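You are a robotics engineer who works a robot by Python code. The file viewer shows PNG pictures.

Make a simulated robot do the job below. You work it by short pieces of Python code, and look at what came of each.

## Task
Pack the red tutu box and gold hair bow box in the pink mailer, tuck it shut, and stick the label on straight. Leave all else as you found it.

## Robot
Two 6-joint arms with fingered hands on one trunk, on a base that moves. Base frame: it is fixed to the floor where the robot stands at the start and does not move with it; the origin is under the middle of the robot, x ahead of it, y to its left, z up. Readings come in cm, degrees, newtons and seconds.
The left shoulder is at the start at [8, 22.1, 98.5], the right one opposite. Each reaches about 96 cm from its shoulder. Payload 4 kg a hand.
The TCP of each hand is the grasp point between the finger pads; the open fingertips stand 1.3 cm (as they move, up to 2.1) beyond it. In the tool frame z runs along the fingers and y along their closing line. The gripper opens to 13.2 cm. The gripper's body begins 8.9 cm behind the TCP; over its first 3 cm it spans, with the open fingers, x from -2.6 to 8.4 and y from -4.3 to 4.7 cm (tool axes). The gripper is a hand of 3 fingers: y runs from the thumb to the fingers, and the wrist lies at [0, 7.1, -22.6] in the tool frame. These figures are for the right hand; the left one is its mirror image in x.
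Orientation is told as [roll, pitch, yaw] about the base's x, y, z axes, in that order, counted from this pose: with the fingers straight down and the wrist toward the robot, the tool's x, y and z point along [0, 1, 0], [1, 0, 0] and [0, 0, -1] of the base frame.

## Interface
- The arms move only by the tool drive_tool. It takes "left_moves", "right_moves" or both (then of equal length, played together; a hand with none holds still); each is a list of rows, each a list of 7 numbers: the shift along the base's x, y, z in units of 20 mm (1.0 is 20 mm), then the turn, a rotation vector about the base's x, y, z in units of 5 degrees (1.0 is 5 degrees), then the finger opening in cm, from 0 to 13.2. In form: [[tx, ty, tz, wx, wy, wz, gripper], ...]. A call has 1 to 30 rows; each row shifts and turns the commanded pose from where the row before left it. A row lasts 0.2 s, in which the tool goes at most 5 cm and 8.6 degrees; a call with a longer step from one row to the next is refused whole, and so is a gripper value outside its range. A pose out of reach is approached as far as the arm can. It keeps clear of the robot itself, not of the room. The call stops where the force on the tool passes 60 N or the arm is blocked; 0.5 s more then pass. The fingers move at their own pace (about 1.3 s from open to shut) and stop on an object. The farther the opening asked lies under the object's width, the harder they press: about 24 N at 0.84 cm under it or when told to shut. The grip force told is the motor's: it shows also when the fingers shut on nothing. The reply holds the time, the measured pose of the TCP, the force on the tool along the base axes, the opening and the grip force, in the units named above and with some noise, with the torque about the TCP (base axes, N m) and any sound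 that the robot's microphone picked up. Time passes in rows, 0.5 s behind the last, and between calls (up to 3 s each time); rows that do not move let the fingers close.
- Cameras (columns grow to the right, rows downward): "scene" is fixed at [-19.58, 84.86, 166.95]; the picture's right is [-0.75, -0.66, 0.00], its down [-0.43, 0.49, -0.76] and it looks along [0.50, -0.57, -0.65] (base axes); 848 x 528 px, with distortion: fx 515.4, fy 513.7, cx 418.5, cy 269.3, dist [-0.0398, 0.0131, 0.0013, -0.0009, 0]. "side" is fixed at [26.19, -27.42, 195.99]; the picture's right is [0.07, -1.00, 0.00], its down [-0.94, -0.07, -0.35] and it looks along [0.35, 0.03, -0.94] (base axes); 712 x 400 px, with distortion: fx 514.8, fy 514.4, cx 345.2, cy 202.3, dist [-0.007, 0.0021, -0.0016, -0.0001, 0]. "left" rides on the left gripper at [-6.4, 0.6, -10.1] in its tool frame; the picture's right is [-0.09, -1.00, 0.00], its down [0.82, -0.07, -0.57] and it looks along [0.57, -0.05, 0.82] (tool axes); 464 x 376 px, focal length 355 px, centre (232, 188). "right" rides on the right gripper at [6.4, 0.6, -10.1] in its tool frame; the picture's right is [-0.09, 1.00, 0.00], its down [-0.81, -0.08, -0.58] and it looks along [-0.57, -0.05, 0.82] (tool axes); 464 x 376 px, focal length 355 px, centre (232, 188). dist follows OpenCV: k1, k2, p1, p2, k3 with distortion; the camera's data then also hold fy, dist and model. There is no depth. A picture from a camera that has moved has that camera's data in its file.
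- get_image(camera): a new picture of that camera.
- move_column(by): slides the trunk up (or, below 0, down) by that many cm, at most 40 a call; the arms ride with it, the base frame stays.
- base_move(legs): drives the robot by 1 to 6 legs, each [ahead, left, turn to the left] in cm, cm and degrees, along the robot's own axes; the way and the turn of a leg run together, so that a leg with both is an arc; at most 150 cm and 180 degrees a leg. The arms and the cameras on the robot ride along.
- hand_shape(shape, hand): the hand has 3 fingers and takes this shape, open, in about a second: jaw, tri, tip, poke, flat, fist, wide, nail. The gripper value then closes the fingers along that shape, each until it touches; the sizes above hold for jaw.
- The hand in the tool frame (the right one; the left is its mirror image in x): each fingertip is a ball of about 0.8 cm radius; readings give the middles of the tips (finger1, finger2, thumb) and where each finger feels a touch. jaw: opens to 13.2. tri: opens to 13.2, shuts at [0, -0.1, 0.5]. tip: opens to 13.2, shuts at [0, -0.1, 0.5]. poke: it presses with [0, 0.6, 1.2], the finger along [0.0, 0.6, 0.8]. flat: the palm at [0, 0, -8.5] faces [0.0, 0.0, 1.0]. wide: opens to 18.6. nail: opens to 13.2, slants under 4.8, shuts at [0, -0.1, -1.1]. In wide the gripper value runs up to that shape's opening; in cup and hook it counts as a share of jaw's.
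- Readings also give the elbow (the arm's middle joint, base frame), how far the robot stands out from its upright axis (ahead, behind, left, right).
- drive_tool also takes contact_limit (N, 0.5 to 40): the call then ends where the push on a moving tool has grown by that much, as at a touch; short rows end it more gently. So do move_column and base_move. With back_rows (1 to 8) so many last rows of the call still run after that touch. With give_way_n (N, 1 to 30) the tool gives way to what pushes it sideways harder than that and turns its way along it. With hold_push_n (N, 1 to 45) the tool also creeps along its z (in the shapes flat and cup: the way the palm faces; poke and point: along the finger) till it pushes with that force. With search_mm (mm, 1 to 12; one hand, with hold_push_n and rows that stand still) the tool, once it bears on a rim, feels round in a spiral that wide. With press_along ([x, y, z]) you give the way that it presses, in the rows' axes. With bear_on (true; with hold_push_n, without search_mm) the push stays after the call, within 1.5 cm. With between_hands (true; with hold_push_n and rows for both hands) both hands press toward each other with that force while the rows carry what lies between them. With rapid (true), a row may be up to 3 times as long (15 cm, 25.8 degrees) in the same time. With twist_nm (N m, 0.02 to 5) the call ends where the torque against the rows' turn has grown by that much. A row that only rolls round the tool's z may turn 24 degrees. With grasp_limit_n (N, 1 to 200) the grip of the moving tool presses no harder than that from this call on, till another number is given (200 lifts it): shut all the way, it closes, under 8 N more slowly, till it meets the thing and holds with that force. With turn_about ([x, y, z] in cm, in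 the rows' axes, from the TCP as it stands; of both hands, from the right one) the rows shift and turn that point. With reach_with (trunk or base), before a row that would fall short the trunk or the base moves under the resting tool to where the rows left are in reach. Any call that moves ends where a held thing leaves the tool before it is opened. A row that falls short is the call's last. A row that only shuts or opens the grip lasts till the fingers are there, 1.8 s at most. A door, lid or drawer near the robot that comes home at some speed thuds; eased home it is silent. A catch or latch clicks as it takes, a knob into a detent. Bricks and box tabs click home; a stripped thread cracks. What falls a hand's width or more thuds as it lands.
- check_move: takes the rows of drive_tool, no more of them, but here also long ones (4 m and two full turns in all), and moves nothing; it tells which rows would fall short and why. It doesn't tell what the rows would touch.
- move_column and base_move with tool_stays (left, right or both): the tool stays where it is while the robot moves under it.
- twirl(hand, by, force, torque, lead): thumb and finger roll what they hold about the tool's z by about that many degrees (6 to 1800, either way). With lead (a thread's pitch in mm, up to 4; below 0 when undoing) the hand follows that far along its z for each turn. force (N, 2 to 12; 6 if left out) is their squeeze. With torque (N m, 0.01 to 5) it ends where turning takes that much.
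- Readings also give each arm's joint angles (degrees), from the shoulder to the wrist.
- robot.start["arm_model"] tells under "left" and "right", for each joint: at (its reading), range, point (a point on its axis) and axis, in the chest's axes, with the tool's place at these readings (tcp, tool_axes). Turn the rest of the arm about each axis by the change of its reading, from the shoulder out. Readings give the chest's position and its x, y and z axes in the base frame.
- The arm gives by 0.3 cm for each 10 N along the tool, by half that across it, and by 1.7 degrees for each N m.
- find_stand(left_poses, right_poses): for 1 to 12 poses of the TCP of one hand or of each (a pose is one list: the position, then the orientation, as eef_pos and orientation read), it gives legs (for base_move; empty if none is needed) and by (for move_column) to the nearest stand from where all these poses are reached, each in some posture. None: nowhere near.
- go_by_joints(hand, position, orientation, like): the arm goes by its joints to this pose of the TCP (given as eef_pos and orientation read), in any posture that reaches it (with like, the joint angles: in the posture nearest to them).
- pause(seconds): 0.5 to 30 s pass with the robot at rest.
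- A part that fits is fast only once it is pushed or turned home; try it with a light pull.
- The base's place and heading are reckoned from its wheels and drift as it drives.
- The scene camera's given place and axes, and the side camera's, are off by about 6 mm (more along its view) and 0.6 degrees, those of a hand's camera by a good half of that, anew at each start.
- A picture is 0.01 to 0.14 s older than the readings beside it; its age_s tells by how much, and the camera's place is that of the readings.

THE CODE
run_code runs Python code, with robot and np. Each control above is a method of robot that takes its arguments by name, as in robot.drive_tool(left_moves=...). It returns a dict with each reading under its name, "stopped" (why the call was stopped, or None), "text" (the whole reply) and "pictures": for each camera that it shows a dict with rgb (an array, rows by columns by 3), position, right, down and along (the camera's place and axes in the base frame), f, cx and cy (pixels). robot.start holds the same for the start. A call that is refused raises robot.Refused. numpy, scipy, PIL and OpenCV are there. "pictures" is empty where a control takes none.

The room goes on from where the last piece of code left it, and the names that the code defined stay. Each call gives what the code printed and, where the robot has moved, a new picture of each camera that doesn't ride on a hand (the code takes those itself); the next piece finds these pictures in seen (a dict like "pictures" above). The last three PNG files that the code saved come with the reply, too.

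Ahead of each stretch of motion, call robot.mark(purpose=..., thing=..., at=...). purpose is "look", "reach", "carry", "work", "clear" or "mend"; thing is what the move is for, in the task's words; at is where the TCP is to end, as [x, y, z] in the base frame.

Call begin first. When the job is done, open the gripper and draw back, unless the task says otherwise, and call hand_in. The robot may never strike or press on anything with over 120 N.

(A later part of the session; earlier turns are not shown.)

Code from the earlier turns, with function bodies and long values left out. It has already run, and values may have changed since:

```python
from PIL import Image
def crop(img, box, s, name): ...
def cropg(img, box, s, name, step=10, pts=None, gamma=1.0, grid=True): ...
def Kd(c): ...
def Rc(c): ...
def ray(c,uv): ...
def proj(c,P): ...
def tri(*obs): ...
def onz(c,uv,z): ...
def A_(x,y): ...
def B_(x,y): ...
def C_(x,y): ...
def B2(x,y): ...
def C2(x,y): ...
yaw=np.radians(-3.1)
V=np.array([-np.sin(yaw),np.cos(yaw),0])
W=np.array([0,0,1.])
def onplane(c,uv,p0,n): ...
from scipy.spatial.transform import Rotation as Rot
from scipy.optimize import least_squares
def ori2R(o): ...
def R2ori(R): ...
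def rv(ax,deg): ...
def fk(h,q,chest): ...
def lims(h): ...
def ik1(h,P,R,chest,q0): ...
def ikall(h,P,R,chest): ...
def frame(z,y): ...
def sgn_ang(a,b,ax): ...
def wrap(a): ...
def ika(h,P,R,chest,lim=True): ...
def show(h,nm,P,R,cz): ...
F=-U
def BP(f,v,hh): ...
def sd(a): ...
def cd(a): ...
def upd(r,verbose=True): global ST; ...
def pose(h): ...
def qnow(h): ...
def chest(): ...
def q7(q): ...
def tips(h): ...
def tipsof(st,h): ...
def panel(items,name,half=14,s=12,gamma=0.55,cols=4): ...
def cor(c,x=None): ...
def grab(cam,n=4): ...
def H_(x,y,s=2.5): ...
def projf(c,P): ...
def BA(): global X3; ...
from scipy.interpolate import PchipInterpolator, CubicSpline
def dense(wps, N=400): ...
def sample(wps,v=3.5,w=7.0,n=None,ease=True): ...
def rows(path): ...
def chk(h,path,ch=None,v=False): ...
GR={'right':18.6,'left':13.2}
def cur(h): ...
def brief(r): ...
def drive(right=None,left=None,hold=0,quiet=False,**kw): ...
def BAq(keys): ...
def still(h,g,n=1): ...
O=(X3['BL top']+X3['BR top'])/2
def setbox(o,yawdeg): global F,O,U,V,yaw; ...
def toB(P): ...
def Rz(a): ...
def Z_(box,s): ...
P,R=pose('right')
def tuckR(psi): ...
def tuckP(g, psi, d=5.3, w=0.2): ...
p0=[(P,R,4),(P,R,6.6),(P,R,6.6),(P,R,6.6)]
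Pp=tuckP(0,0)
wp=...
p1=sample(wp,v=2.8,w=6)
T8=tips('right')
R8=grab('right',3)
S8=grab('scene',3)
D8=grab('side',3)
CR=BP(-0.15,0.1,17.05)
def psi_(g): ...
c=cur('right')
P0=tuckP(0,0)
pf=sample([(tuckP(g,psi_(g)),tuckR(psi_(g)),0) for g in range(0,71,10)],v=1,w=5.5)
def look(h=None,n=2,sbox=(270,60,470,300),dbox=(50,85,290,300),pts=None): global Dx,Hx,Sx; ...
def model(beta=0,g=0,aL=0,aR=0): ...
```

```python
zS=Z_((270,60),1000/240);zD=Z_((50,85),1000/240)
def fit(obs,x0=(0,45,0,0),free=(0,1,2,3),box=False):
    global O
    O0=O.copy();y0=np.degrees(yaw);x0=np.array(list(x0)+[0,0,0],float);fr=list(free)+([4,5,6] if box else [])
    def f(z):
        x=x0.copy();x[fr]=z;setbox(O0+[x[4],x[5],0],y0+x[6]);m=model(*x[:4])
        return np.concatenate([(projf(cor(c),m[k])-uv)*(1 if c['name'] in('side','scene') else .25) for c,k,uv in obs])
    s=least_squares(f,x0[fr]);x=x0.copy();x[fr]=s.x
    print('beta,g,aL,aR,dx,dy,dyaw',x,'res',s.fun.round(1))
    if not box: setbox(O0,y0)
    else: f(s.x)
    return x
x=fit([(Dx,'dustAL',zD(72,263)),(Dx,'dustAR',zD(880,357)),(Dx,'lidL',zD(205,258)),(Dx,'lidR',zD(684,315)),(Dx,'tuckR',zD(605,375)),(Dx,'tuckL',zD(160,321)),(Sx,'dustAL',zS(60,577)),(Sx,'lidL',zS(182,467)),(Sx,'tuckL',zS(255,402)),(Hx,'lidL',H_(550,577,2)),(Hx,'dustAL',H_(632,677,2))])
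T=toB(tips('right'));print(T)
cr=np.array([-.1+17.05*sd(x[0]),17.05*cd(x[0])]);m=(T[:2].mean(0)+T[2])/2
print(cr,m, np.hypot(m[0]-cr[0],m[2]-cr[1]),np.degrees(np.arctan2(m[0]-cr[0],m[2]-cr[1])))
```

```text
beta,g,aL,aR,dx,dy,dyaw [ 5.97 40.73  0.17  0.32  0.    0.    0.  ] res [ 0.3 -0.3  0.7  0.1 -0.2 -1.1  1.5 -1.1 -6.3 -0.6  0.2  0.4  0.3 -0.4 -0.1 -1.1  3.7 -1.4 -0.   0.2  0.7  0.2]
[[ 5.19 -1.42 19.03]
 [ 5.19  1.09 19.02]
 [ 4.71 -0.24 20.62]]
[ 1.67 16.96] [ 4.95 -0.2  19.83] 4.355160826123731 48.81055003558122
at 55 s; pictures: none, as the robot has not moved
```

```python
def tk(gabs,psi,beta,w,d=4.7,no_=0.72):
    cr=BP(-0.1+17.05*sd(beta),-0.2,17.0*cd(beta))
    dr=F*sd(gabs)+W*cd(gabs); no=-F*cd(gabs)+W*sd(gabs); th=cr+d*dr+no_*no; R_=tuckR(psi)
    return (th-R_@np.array([0,-max(w/2+0.85,1.0),0.35]),R_,w)
print(toB(tk(48,70.8,6,0)[0]),toB(pose('right')[0]))
seq=[(55,71,5.2,0),(63,72,4.4,0),(71,73,3.6,0),(79,74,2.8,0),(86,75,2.2,0),(92,75,2,1.0),(98,75,2,2.0),(104,75,2,3.0),(110,75,2,3.6),(115,75,2,4.0),(120,75,2,4.0)]
p=[cur('right')]+[tk(*s) for s in seq];chk('right',p)
drive(right=p,hold=4)
T=toB(tips('right'));print(T)
look('right',pts=np.array(list(model(2,118).values())))
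```

```text
[ 5.35 -0.2  19.76] [ 5.4  -0.18 19.67]
right rows 11 qmin [ -49.   16.   99. -101.  -47. -124.] qmax [ -48.   23.  106.  -83.  -45. -103.] margin [58. 82. 41. 63. 68. 48.] maxstep 3.0
t: 58.4
right_eef_pos: [62.4, 12.21, 101.72]
right_orientation: [-0.3, 74.9, 177.2]
right_wrist_force: [-0.5, 1.1, 5.3]
right_mean force: [-0.99, 0.06, 5.1]
right_wrist_torque: [0.02, -0.1, 0.0]
right_width: 4.06
right_gripper_force: 0.0
right_fingertips: [[1.19, 2.84, 0.6], [-1.22, 2.77, 0.49], [-0.01, -2.98, 0.36]]
right_touch: [-, -, [0.02, -2.64, 0.97]]
right_joint angles: [-48.9, 16.3, 0.0, 99.4, -100.7, -46.1, -102.3]
right joints allow a turn about the tool's z of: [310.0, -30.0]
stopped: None
[[ 5.93 -1.2   9.58]
 [ 6.03  1.21  9.68]
 [ 4.65 -0.   15.26]]
at 58 s; pictures: scene, side, b.png, c.png, a.png
```

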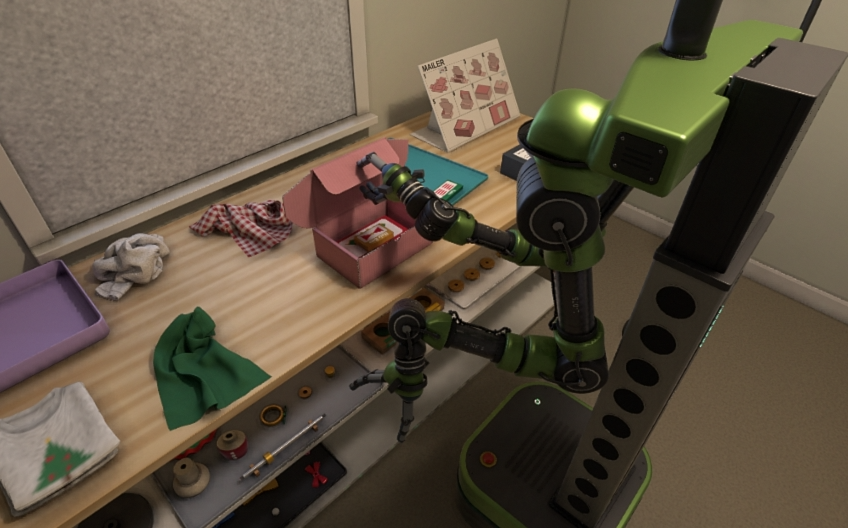

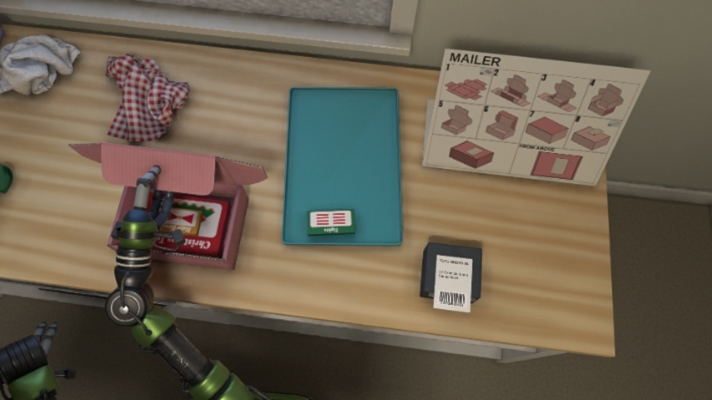

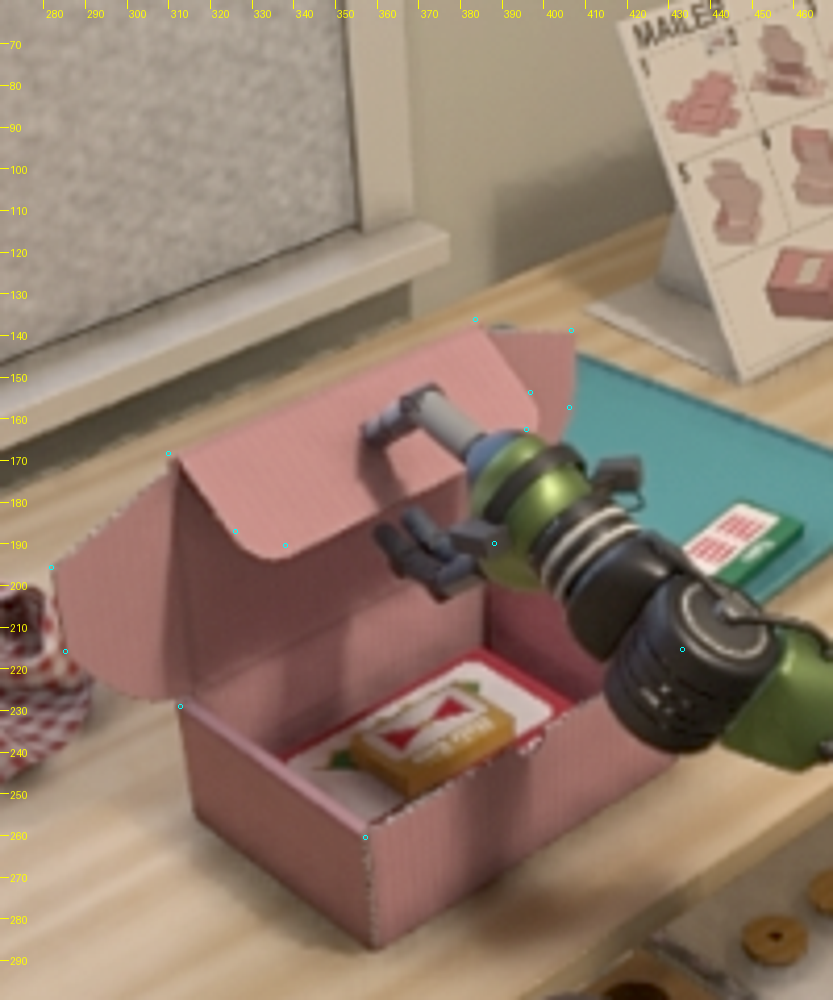

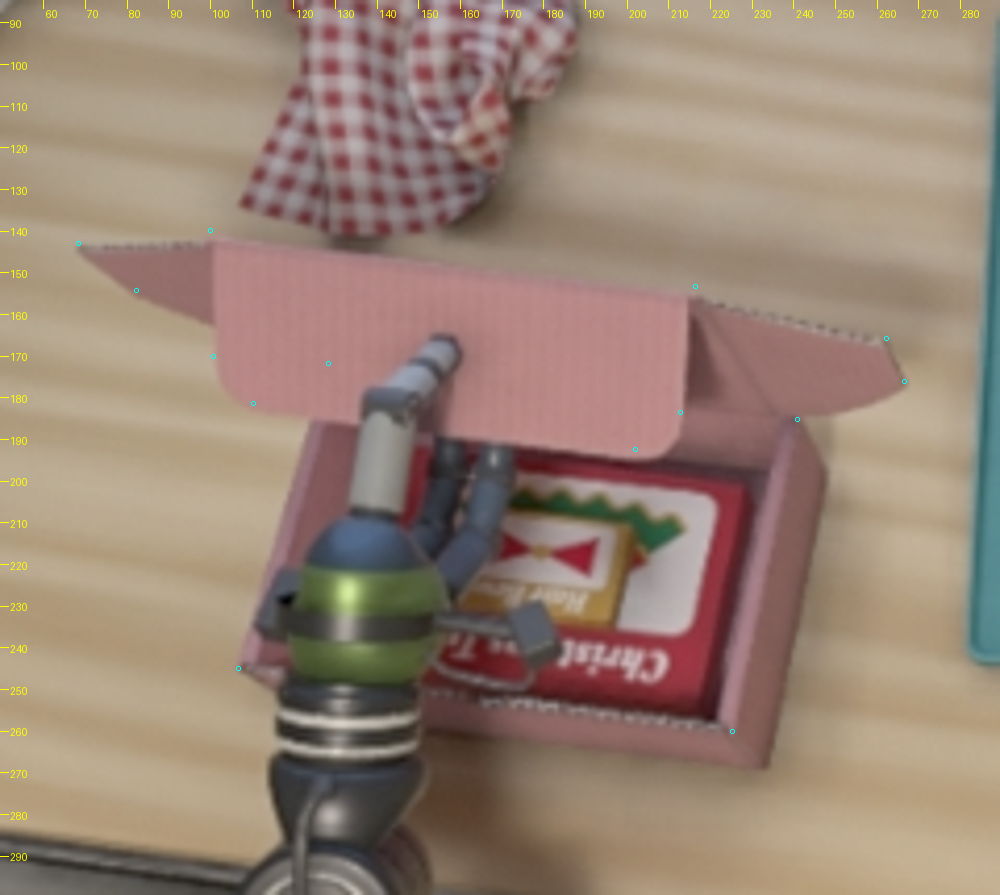

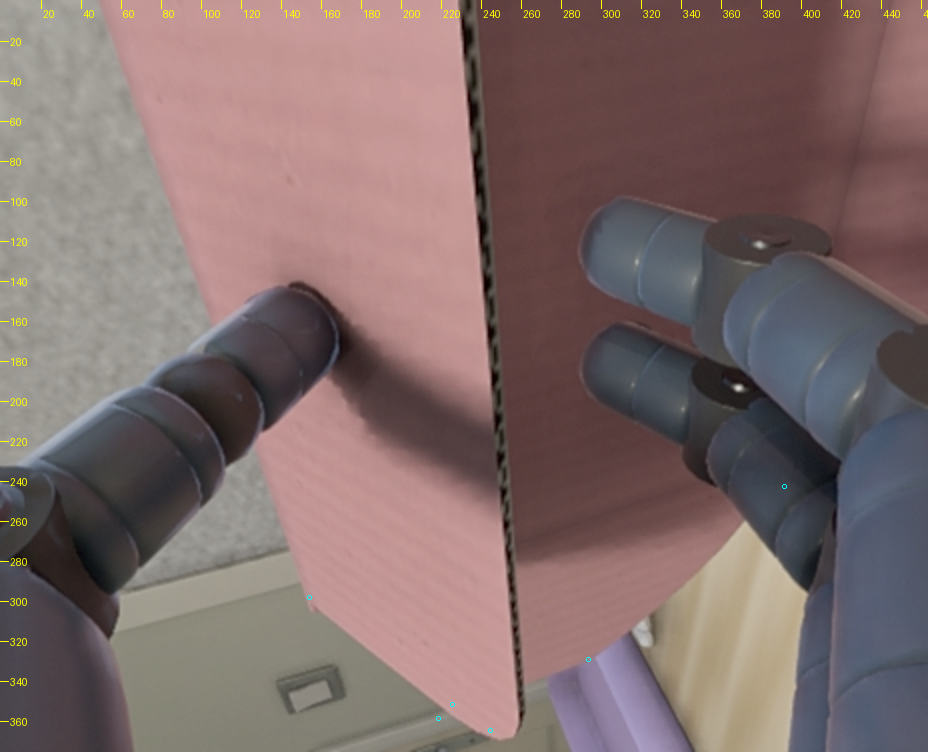

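```python
seq=[(115,75,2,4.0),(108,75,2,4.0),(101,75,2,4.0),(96,75,2,4.0)]
p=[cur('right')]+[tk(*s) for s in seq]
drive(right=p,hold=5)
T=toB(tips('right'));print(T)
look('right',pts=np.array(list(model(2,95).values())))
```

```text
t: 60.4
right_eef_pos: [61.83, 11.97, 103.34]
right_orientation: [1.3, 74.5, 178.4]
right_wrist_force: [0.2, 1.4, 2.3]
right_mean force: [-0.21, 1.26, 2.14]
right_wrist_torque: [-0.01, 0.0, 0.06]
right_width: 4.27
right_gripper_force: 0.0
right_fingertips: [[1.19, 2.84, 0.6], [-1.22, 2.77, 0.49], [0.04, -3.16, 0.37]]
right_touch: [-, -, [0.04, -2.5, 0.67]]
right_joint angles: [-49.3, 16.9, 0.0, 101.9, -97.5, -46.3, -107.5]
right joints allow a turn about the tool's z of: [310.0, -30.0]
stopped: None
[[ 6.52 -1.48 11.21]
 [ 6.6   0.93 11.29]
 [ 5.13 -0.3  17.04]]
at 60 s; pictures: scene, side, b.png, c.png, a.png
```

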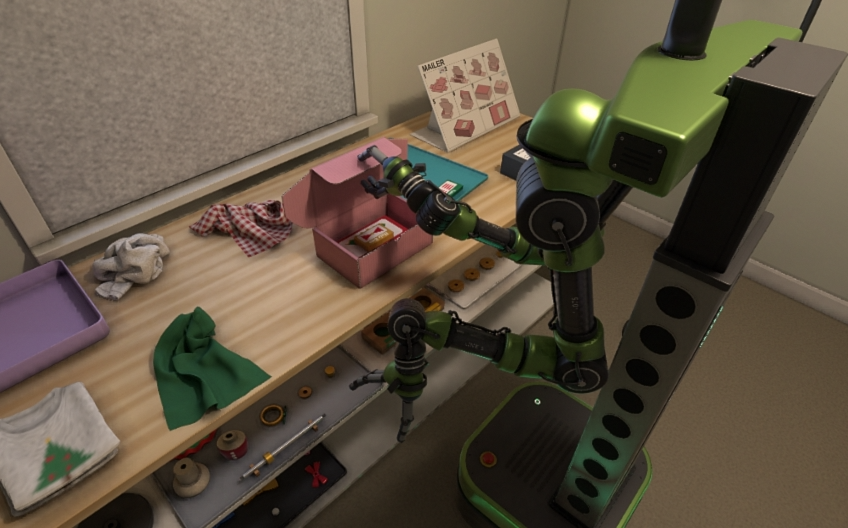

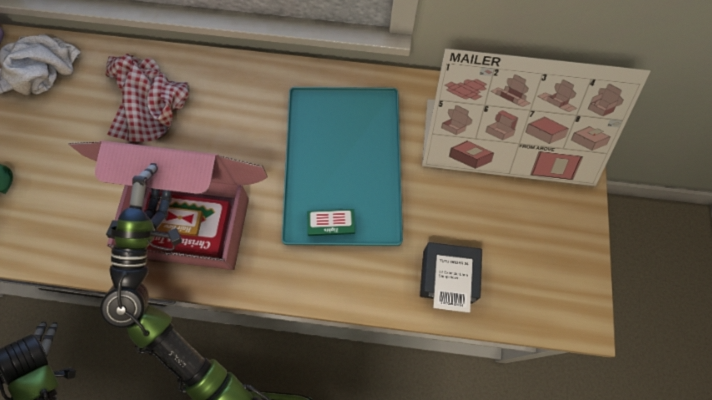

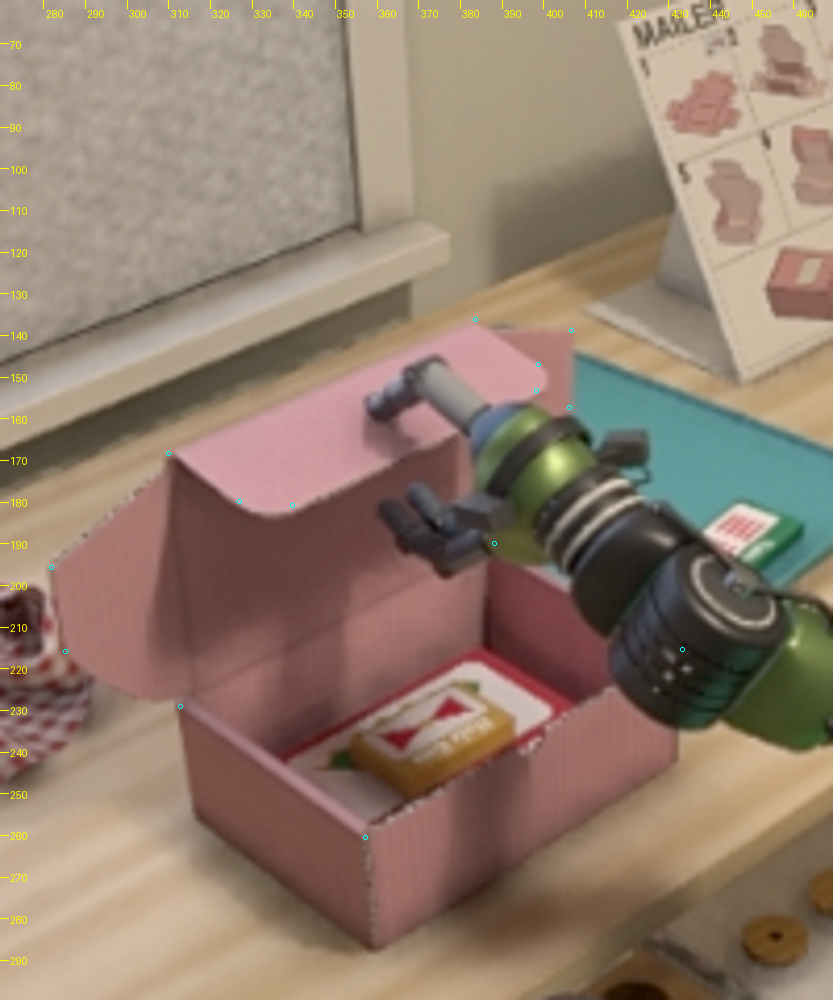

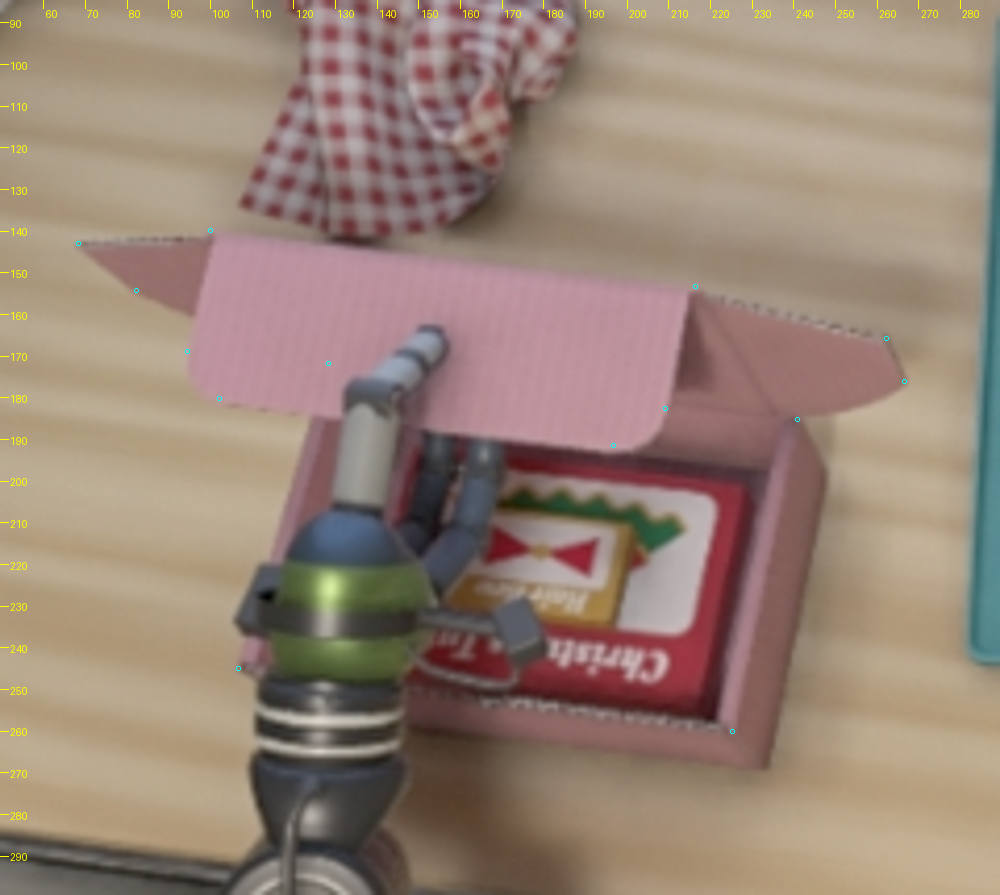

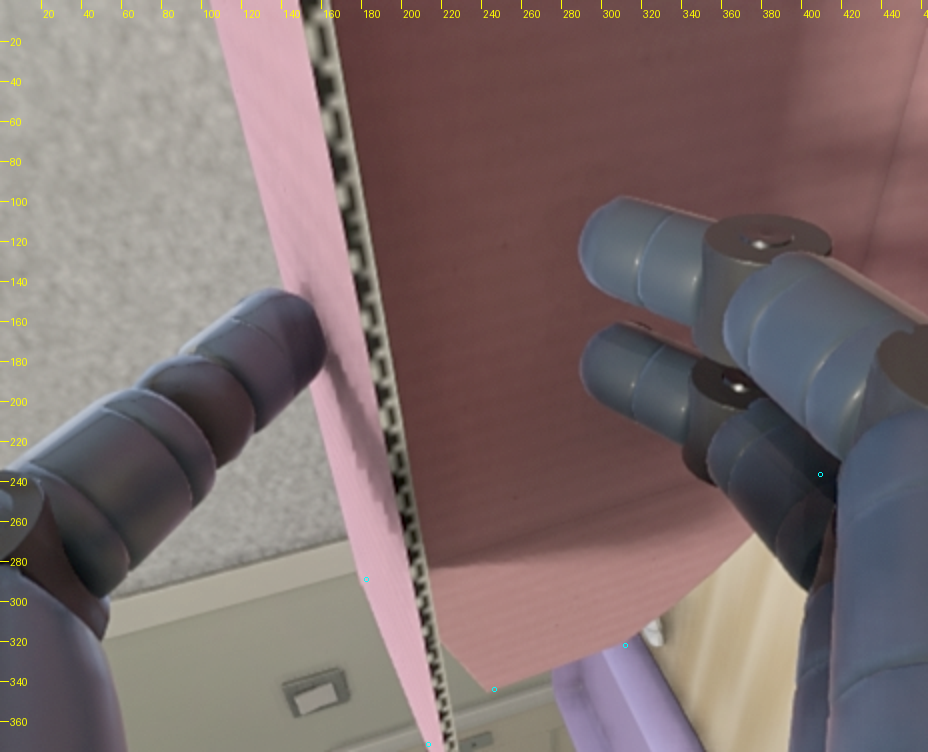

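```python
SG={'left':1,'right':-1}
def dust(h,a,psi,p,beta=2,db=0,dp=5.8,sp=10.2,w=0,hv=11.5):
    sg=SG[h];S_=F*sd(beta)+W*cd(beta);N_=F*cd(beta)-W*sd(beta)
    Pm=O-0.1*F+sg*hv*V+sp*S_+dp*(sg*V*cd(a)+N_*sd(a))
    dr=sg*V*cd(psi)+F*sd(psi);n=F*cd(psi)-sg*V*sd(psi)
    R_=rv(V,-db)@frame(-dr*cd(p)-W*sd(p),n)
    return (Pm-R_@np.array([0,0,0.45]),R_,w)
print(rv(V,-10)@W@F)
def psiA(a): return np.interp(a,[0,30,60,94],[20,42,60,72])
for h in SG:
    pa=[dust(h,a,psiA(a),40) for a in range(0,95,6)]+[dust(h,94,72,40,beta=b,db=(b-2)*30/42) for b in range(2,45,6)]
    qs=chk(h,pa,v=False);print(qs[[0,8,15,-1]].round())
    for i in (0,8,15,-1):
        pts=fk(h,qs[i],chest())[2];P_,R_,_=pa[i]
        print('elbow',pts[2].round(),'wrist B',toB(pts[4]).round(1),'cam B',toB(P_+R_@np.array([-SG[h]*8.4,.6,-10.1])).round(1))
    print(chk(h,[dust(h,0,20,40,dp=d) for d in (14,10,6)]).round())
```

```text
0.17364817766693033
left rows 23 qmin [   1.  -17.   94.  -42.  -86. -155.] qmax [ 24.  35. 135.  42. -31. -65.] margin [ 83.  49.  12. 122.  29.  17.] maxstep 10.8
[[  24.   35.   94.   42.  -82. -155.]
 [  16.   18.  122.    8.  -81. -124.]
 [   3.   14.  130.  -20.  -86. -105.]
 [   3.  -17.  128.  -42.  -31.  -65.]]
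elbow [30. 32. 96.] wrist B [12.9 31.4 25. ] cam B [ 5.4 29.8 10.5]
elbow [23. 27. 90.] wrist B [22.9 20.4 24.8] cam B [15.7 23.1 10.4]
elbow [20. 23. 89.] wrist B [25.  10.7 24.8] cam B [19.  15.4 10.3]
elbow [ 0. 22. 87.] wrist B [35.   9.8  6.7] cam B [22.6 14.7 -2.9]
left rows 2 qmin [  24.   35.   84.   42.  -83. -162.] qmax [  31.   40.   94.   47.  -82. -155.] margin [ 76.  84.  53. 117.  32.  10.] maxstep 5.6
[[  31.   40.   84.   47.  -83. -162.]
 [  28.   37.   89.   44.  -83. -159.]
 [  24.   35.   94.   42.  -82. -155.]]
right rows 23 qmin [ -46.   -2.  111.  -81.  -99. -129.] qmax [ -4.  26. 124.  14. -76. -37.] margin [61. 64. 23. 83. 16. 43.] maxstep 7.7
[[  -4.   26.  111.   14.  -77. -129.]
 [ -22.   18.  124.  -30.  -87.  -97.]
 [ -35.   21.  118.  -53.  -98.  -81.]
 [ -46.   -2.  114.  -81.  -76.  -37.]]
elbow [ 27. -21.  92.] wrist B [ 12.9 -31.4  25. ] cam B [  5.4 -29.8  10.5]
elbow [ 22. -16.  90.] wrist B [ 22.9 -20.4  24.8] cam B [ 15.7 -23.1  10.4]
elbow [ 22. -12.  91.] wrist B [ 25.  -10.7  24.8] cam B [ 19.  -15.4  10.3]
elbow [ 10. -20.  87.] wrist B [35.  -9.8  6.7] cam B [ 22.6 -14.7  -2.9]
right rows 2 qmin [  -4.   25.  111.   14.  -80. -136.] qmax [   6.   26.  111.   23.  -77. -130.] margin [101.  91.  36. 141.  35.  36.] maxstep 5.0
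[[   6.   25.  111.   23.  -80. -136.]
 [   1.   25.  111.   19.  -78. -133.]
 [  -4.   26.  111.   14.  -77. -130.]]
at 60 s; pictures: none, as the robot has not moved
```

```python
def qik(h,c): return [q for q in ika(h,c[0],c[1],chest(),False) if q[4]<0][0]
def handpts(h,c):
    P_,R_,w=c;m=-SG[h];a=w/2+.8;k=max(a+1.3,3.7) if w<10 else a-1
    L=[[0,-a,.4],[1.2,a,.5],[-1.2,a,.5],[0,-k,-3.8],[1.2,k,-3.8],[-1.2,k,-3.8],[m*8,.6,-10],[0,0,-11.5],[0,7.07,-22.56]]
    return P_+np.array(L)@R_.T
AL=dust('left',0,20,40,dp=12.5,w=4.5);BL=dust('left',0,20,40,w=4.0)
qa=qnow('left');qb=qik('left',AL)
qm=[np.array([37,-12,136,-15,-100,-60]),np.array([40,12,128,18,-88,-108])]
sp=PchipInterpolator([0,.27,.62,1],np.array([qa]+qm+[qb]))
wpl=[]
for t in np.linspace(0,1,12):
    P_,R_,_=fk('left',sp(t),chest());wpl.append((P_,R_,13.2+(4.5-13.2)*min(1,t*1.5)))
wpl[0]=cur('left');wpl[-1]=AL
pl=sample(wpl+[BL],v=4,w=7.5,n=28);chk('left',pl)
for c in pl[::2]:
    hp=handpts('left',c);print(c[0].round(),'maxx',hp[:,0].max().round(1),'minz',hp[:,2].min().round(1),'thumbB',toB(hp[0]).round(1))
GR['right']=4.0
AR=dust('right',0,20,40,dp=12.5,w=4.5);BR_=dust('right',0,20,40,w=4.0)
c=cur('right')
w1=tk(76,75,2,4.5,d=5.5,no_=1.2);w2=(BP(13,-3,18.5),tuckR(73),4.5)
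def slerp(Ra,Rb,t): return Rot.from_rotvec(Rot.from_matrix(Rb@Ra.T).as_rotvec()*t).as_matrix()@Ra
w3=(BP(12,-15,16.5),slerp(tuckR(75),AR[1],.45),4.5);w4=(BP(5,-24.5,12.5),slerp(tuckR(75),AR[1],.85),4.5)
pr=sample([c,w1,w2,w3,w4,AR,BR_],v=3,w=6,n=28);chk('right',pr)
for c in pr[::2]:
    hp=toB(handpts('right',c));print(hp[0].round(1),hp[1].round(1),hp[2].round(1),hp[3].round(1))
print(np.abs(np.array(rows(pl))[:,:6]).max(0),np.linalg.norm(np.array(rows(pl))[:,3:6],axis=1).max()*5,np.linalg.norm(np.array(rows(pl))[:,:3],axis=1).max()*2)
r=robot.check_move(left_moves=rows(pl),right_moves=rows(pr));print(r['text'])
```

```text
left rows 28 qmin [  24.  -23.   86.  -29. -111. -161.] qmax [ 40.  39. 136.  46. -82. -35.] margin [ 67.  43.  11. 118.   4.  11.] maxstep 7.0
[28. 43. 72.] maxx 35.3 minz 68.7 thumbB [ 48.4  29.3 -20.5]
[31. 44. 74.] maxx 37.4 minz 70.9 thumbB [ 45.   30.9 -18.4]
[36. 45. 79.] maxx 41.3 minz 75.2 thumbB [ 38.8  33.1 -14. ]
[40. 45. 83.] maxx 44.7 minz 79.4 thumbB [33.  34.2 -9.9]
[44. 45. 86.] maxx 47.7 minz 83.0 thumbB [27.8 34.7 -6.2]
[48. 44. 90.] maxx 50.1 minz 86.6 thumbB [23.2 34.5 -2.6]
[51. 43. 93.] maxx 52.2 minz 90.4 thumbB [19.3 34.   1.1]
[53. 43. 96.] maxx 53.8 minz 94.1 thumbB [16.  33.3  4.9]
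[55. 42. 99.] maxx 56.3 minz 97.6 thumbB [13.4 32.5  8.5]
[ 57.  42. 101.] maxx 59.0 minz 99.5 thumbB [10.6 31.7 10.9]
[ 60.  41. 102.] maxx 62.3 minz 100.5 thumbB [ 7.3 30.7 11.8]
[ 63.  40. 101.] maxx 66.1 minz 100.3 thumbB [ 3.4 29.2 11.8]
[ 67.  38. 100.] maxx 69.9 minz 99.2 thumbB [-0.5 27.1 10.9]
[ 69.  33. 100.] maxx 72.1 minz 98.5 thumbB [-2.6 22.2 10.2]
[ 69.  30. 100.] maxx 71.7 minz 98.5 thumbB [-2.4 18.3 10.2]
right rows 28 qmin [ -54.    8.  102.  -97.  -80. -140.] qmax [   4.   26.  141.   21.  -46. -107.] margin [53. 74.  6. 67. 35. 32.] maxstep 7.7
[ 5.2 -0.3 16.7] [ 6.6 -1.5 11.3] [ 6.6  0.9 11.3] [ 8.9 -0.2 19.1]
[ 5.5 -0.2 19.3] [ 6.9 -1.4 13.4] [ 6.9  1.  13.4] [ 9.2 -0.2 21.7]
[ 9.2 -1.4 20.9] [10.8 -2.6 15. ] [10.8 -0.2 15. ] [12.9 -1.4 23.3]
[11.6 -4.3 21.2] [13.4 -5.4 15.4] [13.4 -3.  15.4] [15.2 -4.4 23.8]
[11.1 -7.8 20.6] [13.5 -8.3 14.9] [13.6 -5.9 15.2] [14.3 -8.2 23.5]
[ 10.6 -10.6  19.9] [ 13.6 -10.7  14.5] [13.7 -8.3 15. ] [ 13.5 -11.5  23.1]
[ 10.1 -13.4  19.1] [ 13.7 -13.   14.1] [ 13.7 -10.7  14.9] [ 12.6 -14.6  22.5]
[  9.5 -16.2  18.1] [ 13.7 -15.4  13.6] [ 13.7 -13.3  14.6] [ 11.6 -17.9  21.6]
[  8.2 -19.6  16.9] [ 12.8 -18.5  12.9] [ 12.8 -16.5  14.2] [  9.9 -21.7  20.4]
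[  6.1 -22.8  15.4] [ 11.2 -21.5  12.1] [ 11.1 -19.6  13.6] [  7.3 -25.3  18.9]
[  3.6 -25.   13.8] [  9.1 -23.6  11.3] [  8.8 -21.8  12.9] [  4.4 -27.8  17.1]
[  0.9 -25.3  12.1] [  6.7 -23.8  10.3] [  6.3 -22.2  12.1] [  1.2 -28.5  15.1]
[ -2.5 -25.1  10.2] [  3.4 -23.6   9.3] [  2.9 -22.2  11.1] [ -2.6 -28.5  13. ]
[ -2.5 -20.7  10.2] [  3.1 -19.4   9.2] [  2.6 -18.   11.1] [ -2.7 -24.2  12.9]
[ -2.4 -18.3  10.2] [  3.1 -17.    9.2] [  2.6 -15.6  11.1] [ -2.5 -21.8  12.9]
[1.27 1.73 1.19 0.69 0.85 1.3 ] 6.607585262655159 3.5233542687067594
every row is in reach
left fingertips at the last pose, as now bent (base frame): [[61.4, 27.7, 98.5], [61.9, 26.2, 100.3], [75.9, 31.4, 99.4]]
right fingertips at the last pose, as now bent (base frame): [[64.4, -4.8, 98.5], [64.9, -3.5, 100.4], [70.1, -6.6, 99.5]]
at 60 s; pictures: scene, side
```

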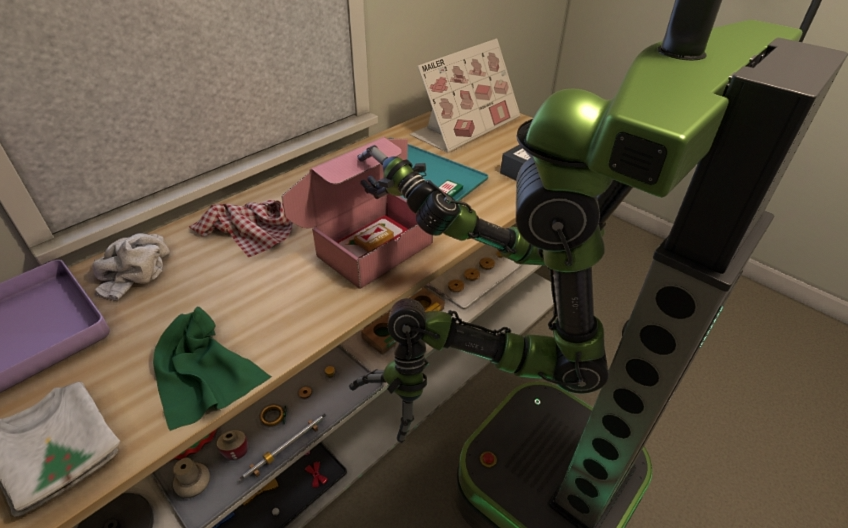

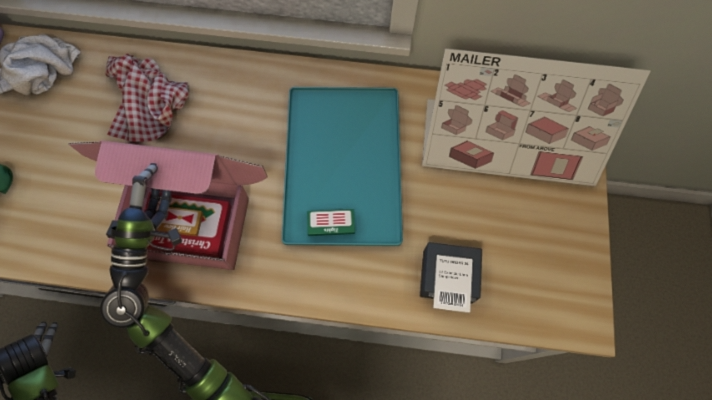

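```python
qm=[np.array([38,-12,143,-22,-108,-45]),np.array([42,10,138,5,-98,-85]),np.array([37,28,112,32,-88,-132])]
sp=PchipInterpolator([0,.22,.52,.8,1],np.array([qa]+qm+[qb]))
wpl=[]
for t in np.linspace(0,1,14):
    P_,R_,_=fk('left',sp(t),chest());wpl.append((P_,R_,13.2+(4.5-13.2)*min(1,t*2.5)))
wpl[0]=cur('left');wpl[-1]=AL
pl=sample(wpl+[BL],v=4,w=7.5,n=28);chk('left',pl)
for c in pl[:14]:
    hp=handpts('left',c);print(c[0].round(),'dist to table',np.hypot(np.maximum(43.5-hp[:,0],0),np.maximum(hp[:,2]-80.3,0)).min().round(1))
for c in pl[14::2]:print(c[0].round(),toB(handpts('left',c)[0]).round(1))
print(np.linalg.norm(np.array(rows(pl))[:,3:6],axis=1).max()*5,np.linalg.norm(np.array(rows(pl))[:,:3],axis=1).max()*2)
r=robot.check_move(left_moves=rows(pl),right_moves=rows(pr));print(r['text'])
```

```text
left rows 28 qmin [  24.  -23.   88.  -29. -111. -159.] qmax [ 42.  39. 143.  45. -82. -35.] margin [ 65.  43.   4. 119.   4.  13.] maxstep 8.0
[28. 43. 72.] dist to table 8.2
[29. 43. 73.] dist to table 7.8
[30. 44. 75.] dist to table 6.9
[32. 46. 78.] dist to table 5.8
[33. 47. 82.] dist to table 6.2
[35. 48. 85.] dist to table 8.1
[37. 48. 88.] dist to table 10.4
[40. 49. 91.] dist to table 9.6
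[42. 49. 93.] dist to table 10.3
[44. 49. 95.] dist to table 12.1
[46. 48. 97.] dist to table 14.1
[48. 48. 98.] dist to table 16.0
[ 49.  47. 100.] dist to table 17.8
[ 50.  46. 102.] dist to table 19.6
[ 52.  46. 103.] [17.9 35.7 12. ]
[ 54.  44. 104.] [14.7 34.4 13.5]
[ 57.  43. 104.] [11.4 32.9 13.6]
[ 60.  42. 103.] [ 7.9 31.4 13.3]
[ 63.  40. 103.] [ 4.4 29.9 13. ]
[ 66.  38. 101.] [ 0.3 27.5 11.8]
[ 69.  34. 100.] [-2.6 22.7 10.2]
[ 69.  30. 100.] [-2.4 18.3 10.2]
7.332765841574346 3.9102005254397305
every row is in reach
left fingertips at the last pose, as now bent (base frame): [[61.5, 27.7, 98.5], [61.9, 26.2, 100.4], [75.9, 31.4, 99.5]]
right fingertips at the last pose, as now bent (base frame): [[64.4, -4.8, 98.5], [64.9, -3.5, 100.4], [70.1, -6.6, 99.5]]
at 60 s; pictures: scene, side
```

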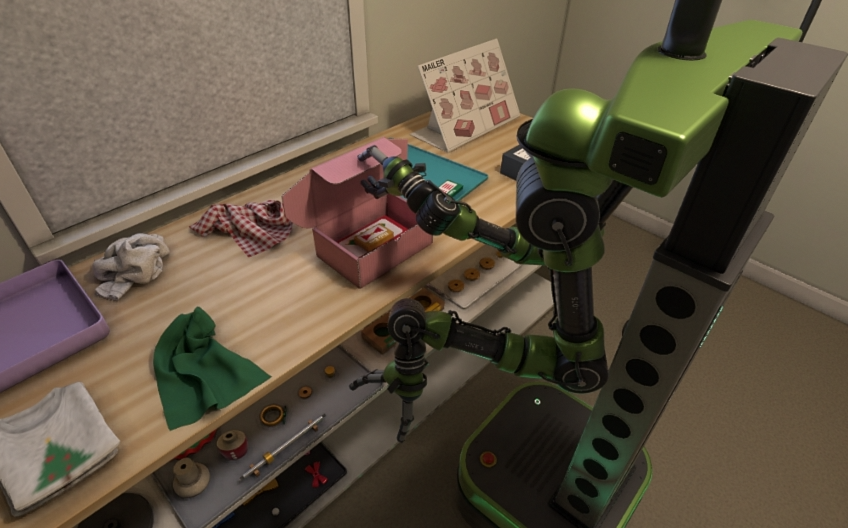

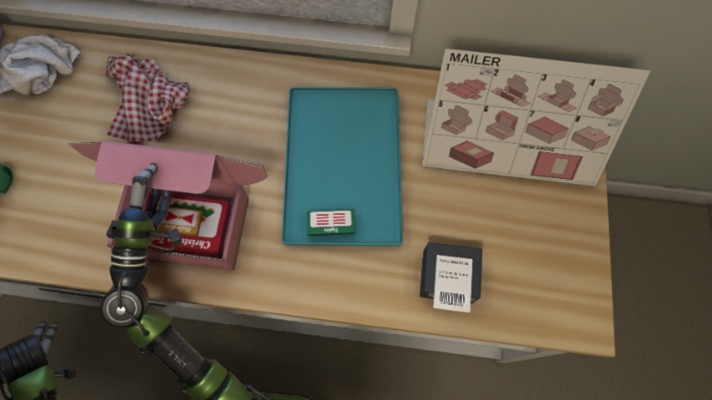

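```python
robot.mark(purpose='reach',thing='dust flaps of the pink mailer',at=BR_[0].tolist())
drive(right=pr,left=pl)
for h in SG: print(h,toB(tips(h)),toB(pose(h)[0]),np.degrees(Rot.from_matrix(pose(h)[1]@dust(h,0,20,40)[1].T).as_rotvec()))
look('both',pts=np.array(list(model(1,76).values())),dbox=(10,85,330,330))
```

```text
t: 67.5
left_eef_pos: [68.6, 29.61, 99.72]
left_orientation: [49.9, -0.3, -162.6]
left_wrist_force: [0.3, -0.6, -0.1]
left_wrist_torque: [-0.04, -0.02, 0.0]
left_width: 4.19
left_gripper_force: 0.2
left_fingertips: [[-1.23, 2.78, 0.47], [1.17, 2.73, 0.51], [0.02, -2.82, 0.41]]
left_joint angles: [24.2, 34.4, 0.0, 95.3, 41.6, -83.0, -154.2]
right_eef_pos: [67.14, -5.71, 99.75]
right_orientation: [-49.9, 0.0, 156.9]
right_wrist_force: [-0.2, -0.4, -1.1]
right_wrist_torque: [0.02, -0.01, 0.01]
right_width: 4.11
right_gripper_force: 0.0
right_fingertips: [[1.13, 2.84, 0.48], [-1.2, 2.88, 0.66], [-0.01, -2.96, 0.36]]
right_joint angles: [-4.0, 25.3, 0.0, 111.7, 13.5, -77.8, -128.9]
left joints allow a turn about the tool's z of: [10.0, -60.0]
right joints allow a turn about the tool's z of: [60.0, -30.0]
stopped: None
left [[ 3.17 17.11  9.25]
 [ 2.57 15.65 11.06]
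 [-2.36 18.32 10.21]] [ 0.4  17.66 10.48] [0.01 0.32 0.1 ]
right [[  2.98 -17.04   9.33]
 [  2.45 -15.49  11.  ]
 [ -2.68 -18.46  10.28]] [  0.19 -17.69  10.51] [-0.09  0.04 -0.4 ]
at 68 s; pictures: scene, side, b.png, c.png, a.png
```

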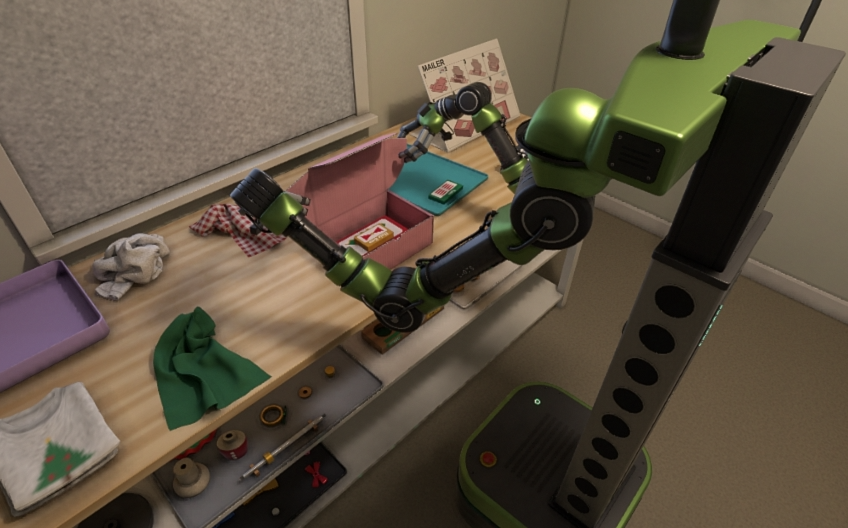

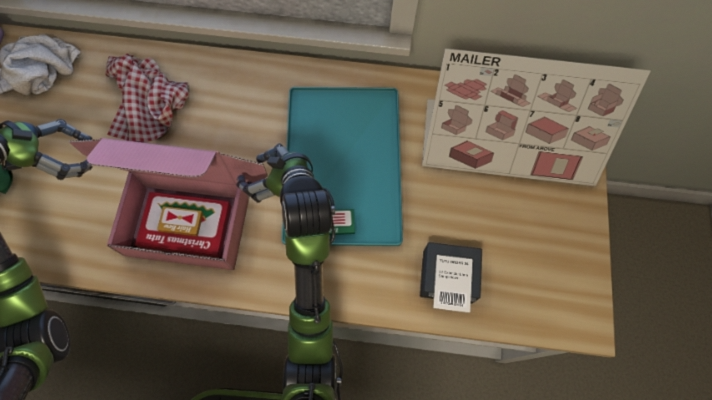

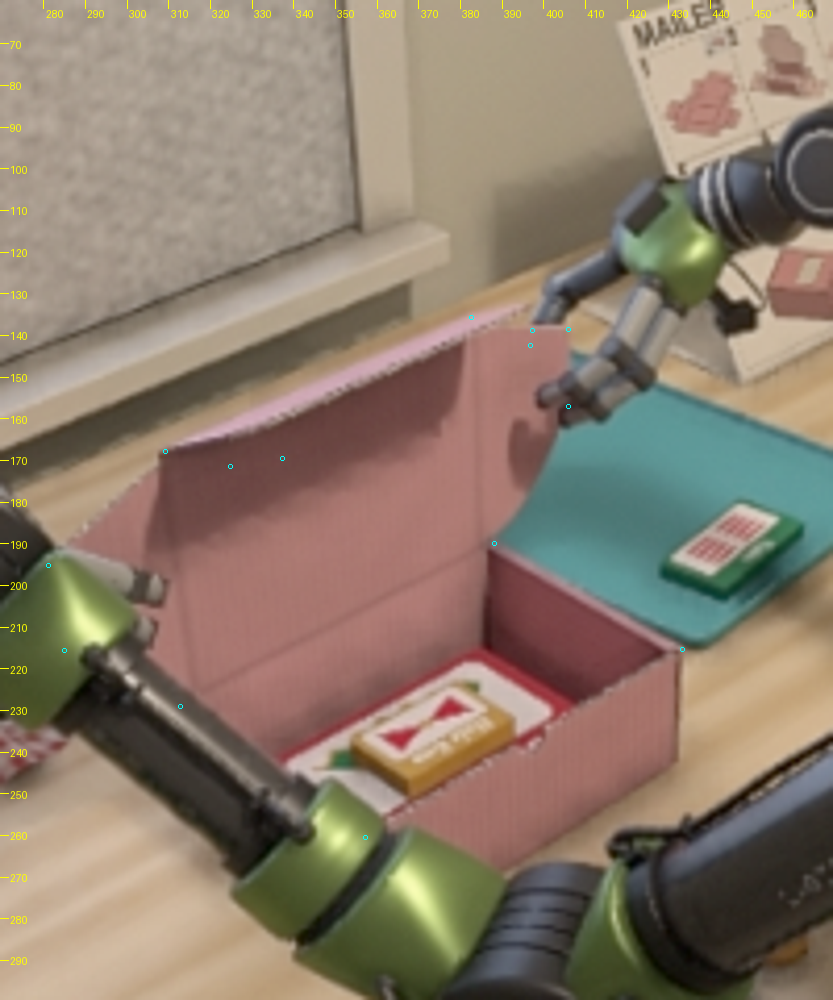

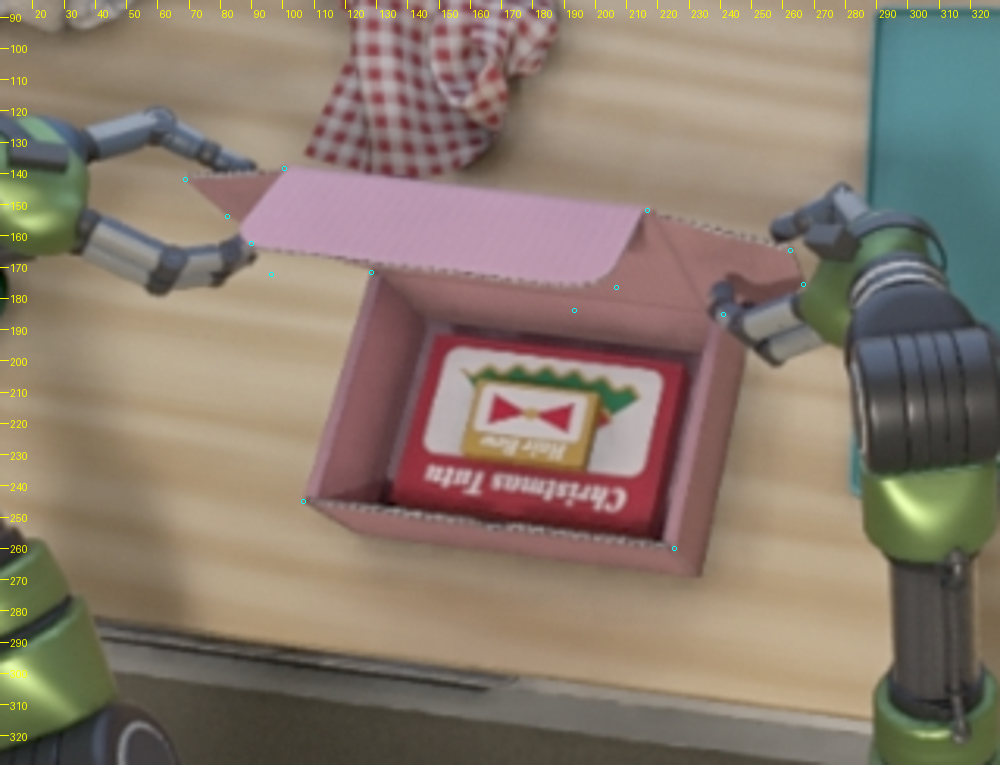

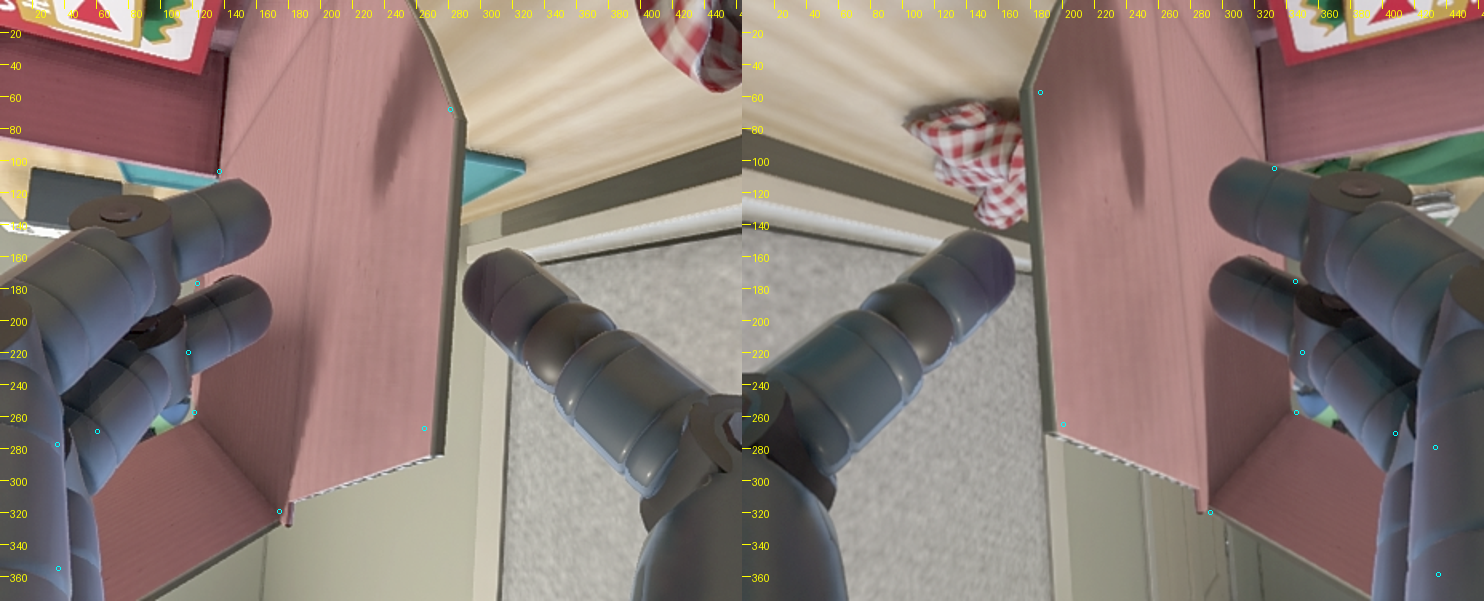

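```python
robot.mark(purpose='work',thing='dust flaps of the pink mailer',at=dust('right',94,72,40)[0].tolist())
pp={h:[cur(h)]+[dust(h,2,20,40,beta=0.5)]*4 for h in SG}
drive(right=pp['right'],left=pp['left'],grasp_limit_n=24)
As=[5,10,16,23,30,37,44,50]
pp={h:[dust(h,2,20,40,beta=0.5)]+[dust(h,a,psiA(a),40,beta=1) for a in As] for h in SG}
drive(right=pp['right'],left=pp['left'],hold=3)
for h in SG: print(h,toB(tips(h)))
look('both',pts=np.array(list(model(1,56,50,50).values())),dbox=(10,85,330,330))
```

```text
t: 69.0
left_eef_pos: [68.73, 29.56, 99.69]
left_orientation: [50.3, 0.3, -162.7]
left_wrist_force: [-0.5, 0.7, 0.0]
left_mean force: [0.06, -0.06, -0.02]
left_wrist_torque: [0.0, -0.02, 0.0]
left_width: 0.67
left_gripper_force: 0.1
left_fingertips: [[-1.21, 0.97, 0.54], [1.29, 1.02, 0.5], [0.0, -1.38, 0.36]]
left_touch: [-, -, [-0.16, -0.63, 0.18]]
left_joint angles: [24.2, 34.3, 0.0, 95.3, 41.9, -82.3, -154.5]
right_eef_pos: [66.86, -5.65, 99.72]
right_orientation: [-50.3, 0.1, 157.4]
right_wrist_force: [-0.4, -0.1, -0.4]
right_mean force: [-0.16, 0.11, 0.17]
right_wrist_torque: [0.0, -0.03, -0.02]
right_width: 0.94
right_gripper_force: 0.0
right_fingertips: [[1.2, 0.94, 0.52], [-1.18, 1.16, 0.49], [-0.06, -1.43, 0.4]]
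right_joint angles: [-3.9, 25.2, 0.0, 111.7, 14.2, -77.3, -129.3]
left joints allow a turn about the tool's z of: [10.0, -60.0]
right joints allow a turn about the tool's z of: [60.0, -30.0]
stopped: None
t: 71.3
left_eef_pos: [64.17, 27.56, 99.54]
left_orientation: [50.3, 0.2, -128.6]
left_wrist_force: [0.4, 4.1, -0.2]
left_mean force: [-0.76, 3.16, -0.1]
left_wrist_torque: [0.01, -0.02, -0.01]
left_width: 0.33
left_gripper_force: 24.1
left_fingertips: [[-1.15, 0.41, 0.32], [1.11, 0.6, 0.38], [0.02, -0.91, 0.27]]
left_touch: [[-1.05, -0.03, 0.37], [1.21, 0.07, 0.5], [-0.05, -0.37, 0.32]]
left_joint angles: [15.7, 17.7, 0.0, 123.8, 6.1, -80.7, -122.6]
right_eef_pos: [62.54, -3.45, 99.59]
right_orientation: [-49.9, 0.0, 123.2]
right_wrist_force: [-0.3, -3.2, -0.2]
right_mean force: [-0.64, -3.66, -0.02]
right_wrist_torque: [0.02, 0.07, -0.02]
right_width: 0.33
right_gripper_force: 23.9
right_fingertips: [[1.3, 0.34, 0.33], [-1.23, 0.56, 0.39], [0.05, -0.97, 0.32]]
right_touch: [[1.14, -0.04, 0.47], [-1.24, 0.07, 0.37], [0.02, -0.39, 0.18]]
right_joint angles: [-22.8, 17.6, 0.0, 124.4, -31.9, -87.8, -96.4]
left joints allow a turn about the tool's z of: [40.0, -50.0]
right joints allow a turn about the tool's z of: [40.0, -70.0]
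stopped: None
left [[ 5.36 15.36  9.2 ]
 [ 4.27 14.33 10.9 ]
 [ 4.02 16.01 10.14]]
right [[  5.57 -15.71   9.14]
 [  4.34 -14.55  11.04]
 [  4.16 -16.31  10.1 ]]
at 71 s; pictures: scene, side, b.png, c.png, a.png
```

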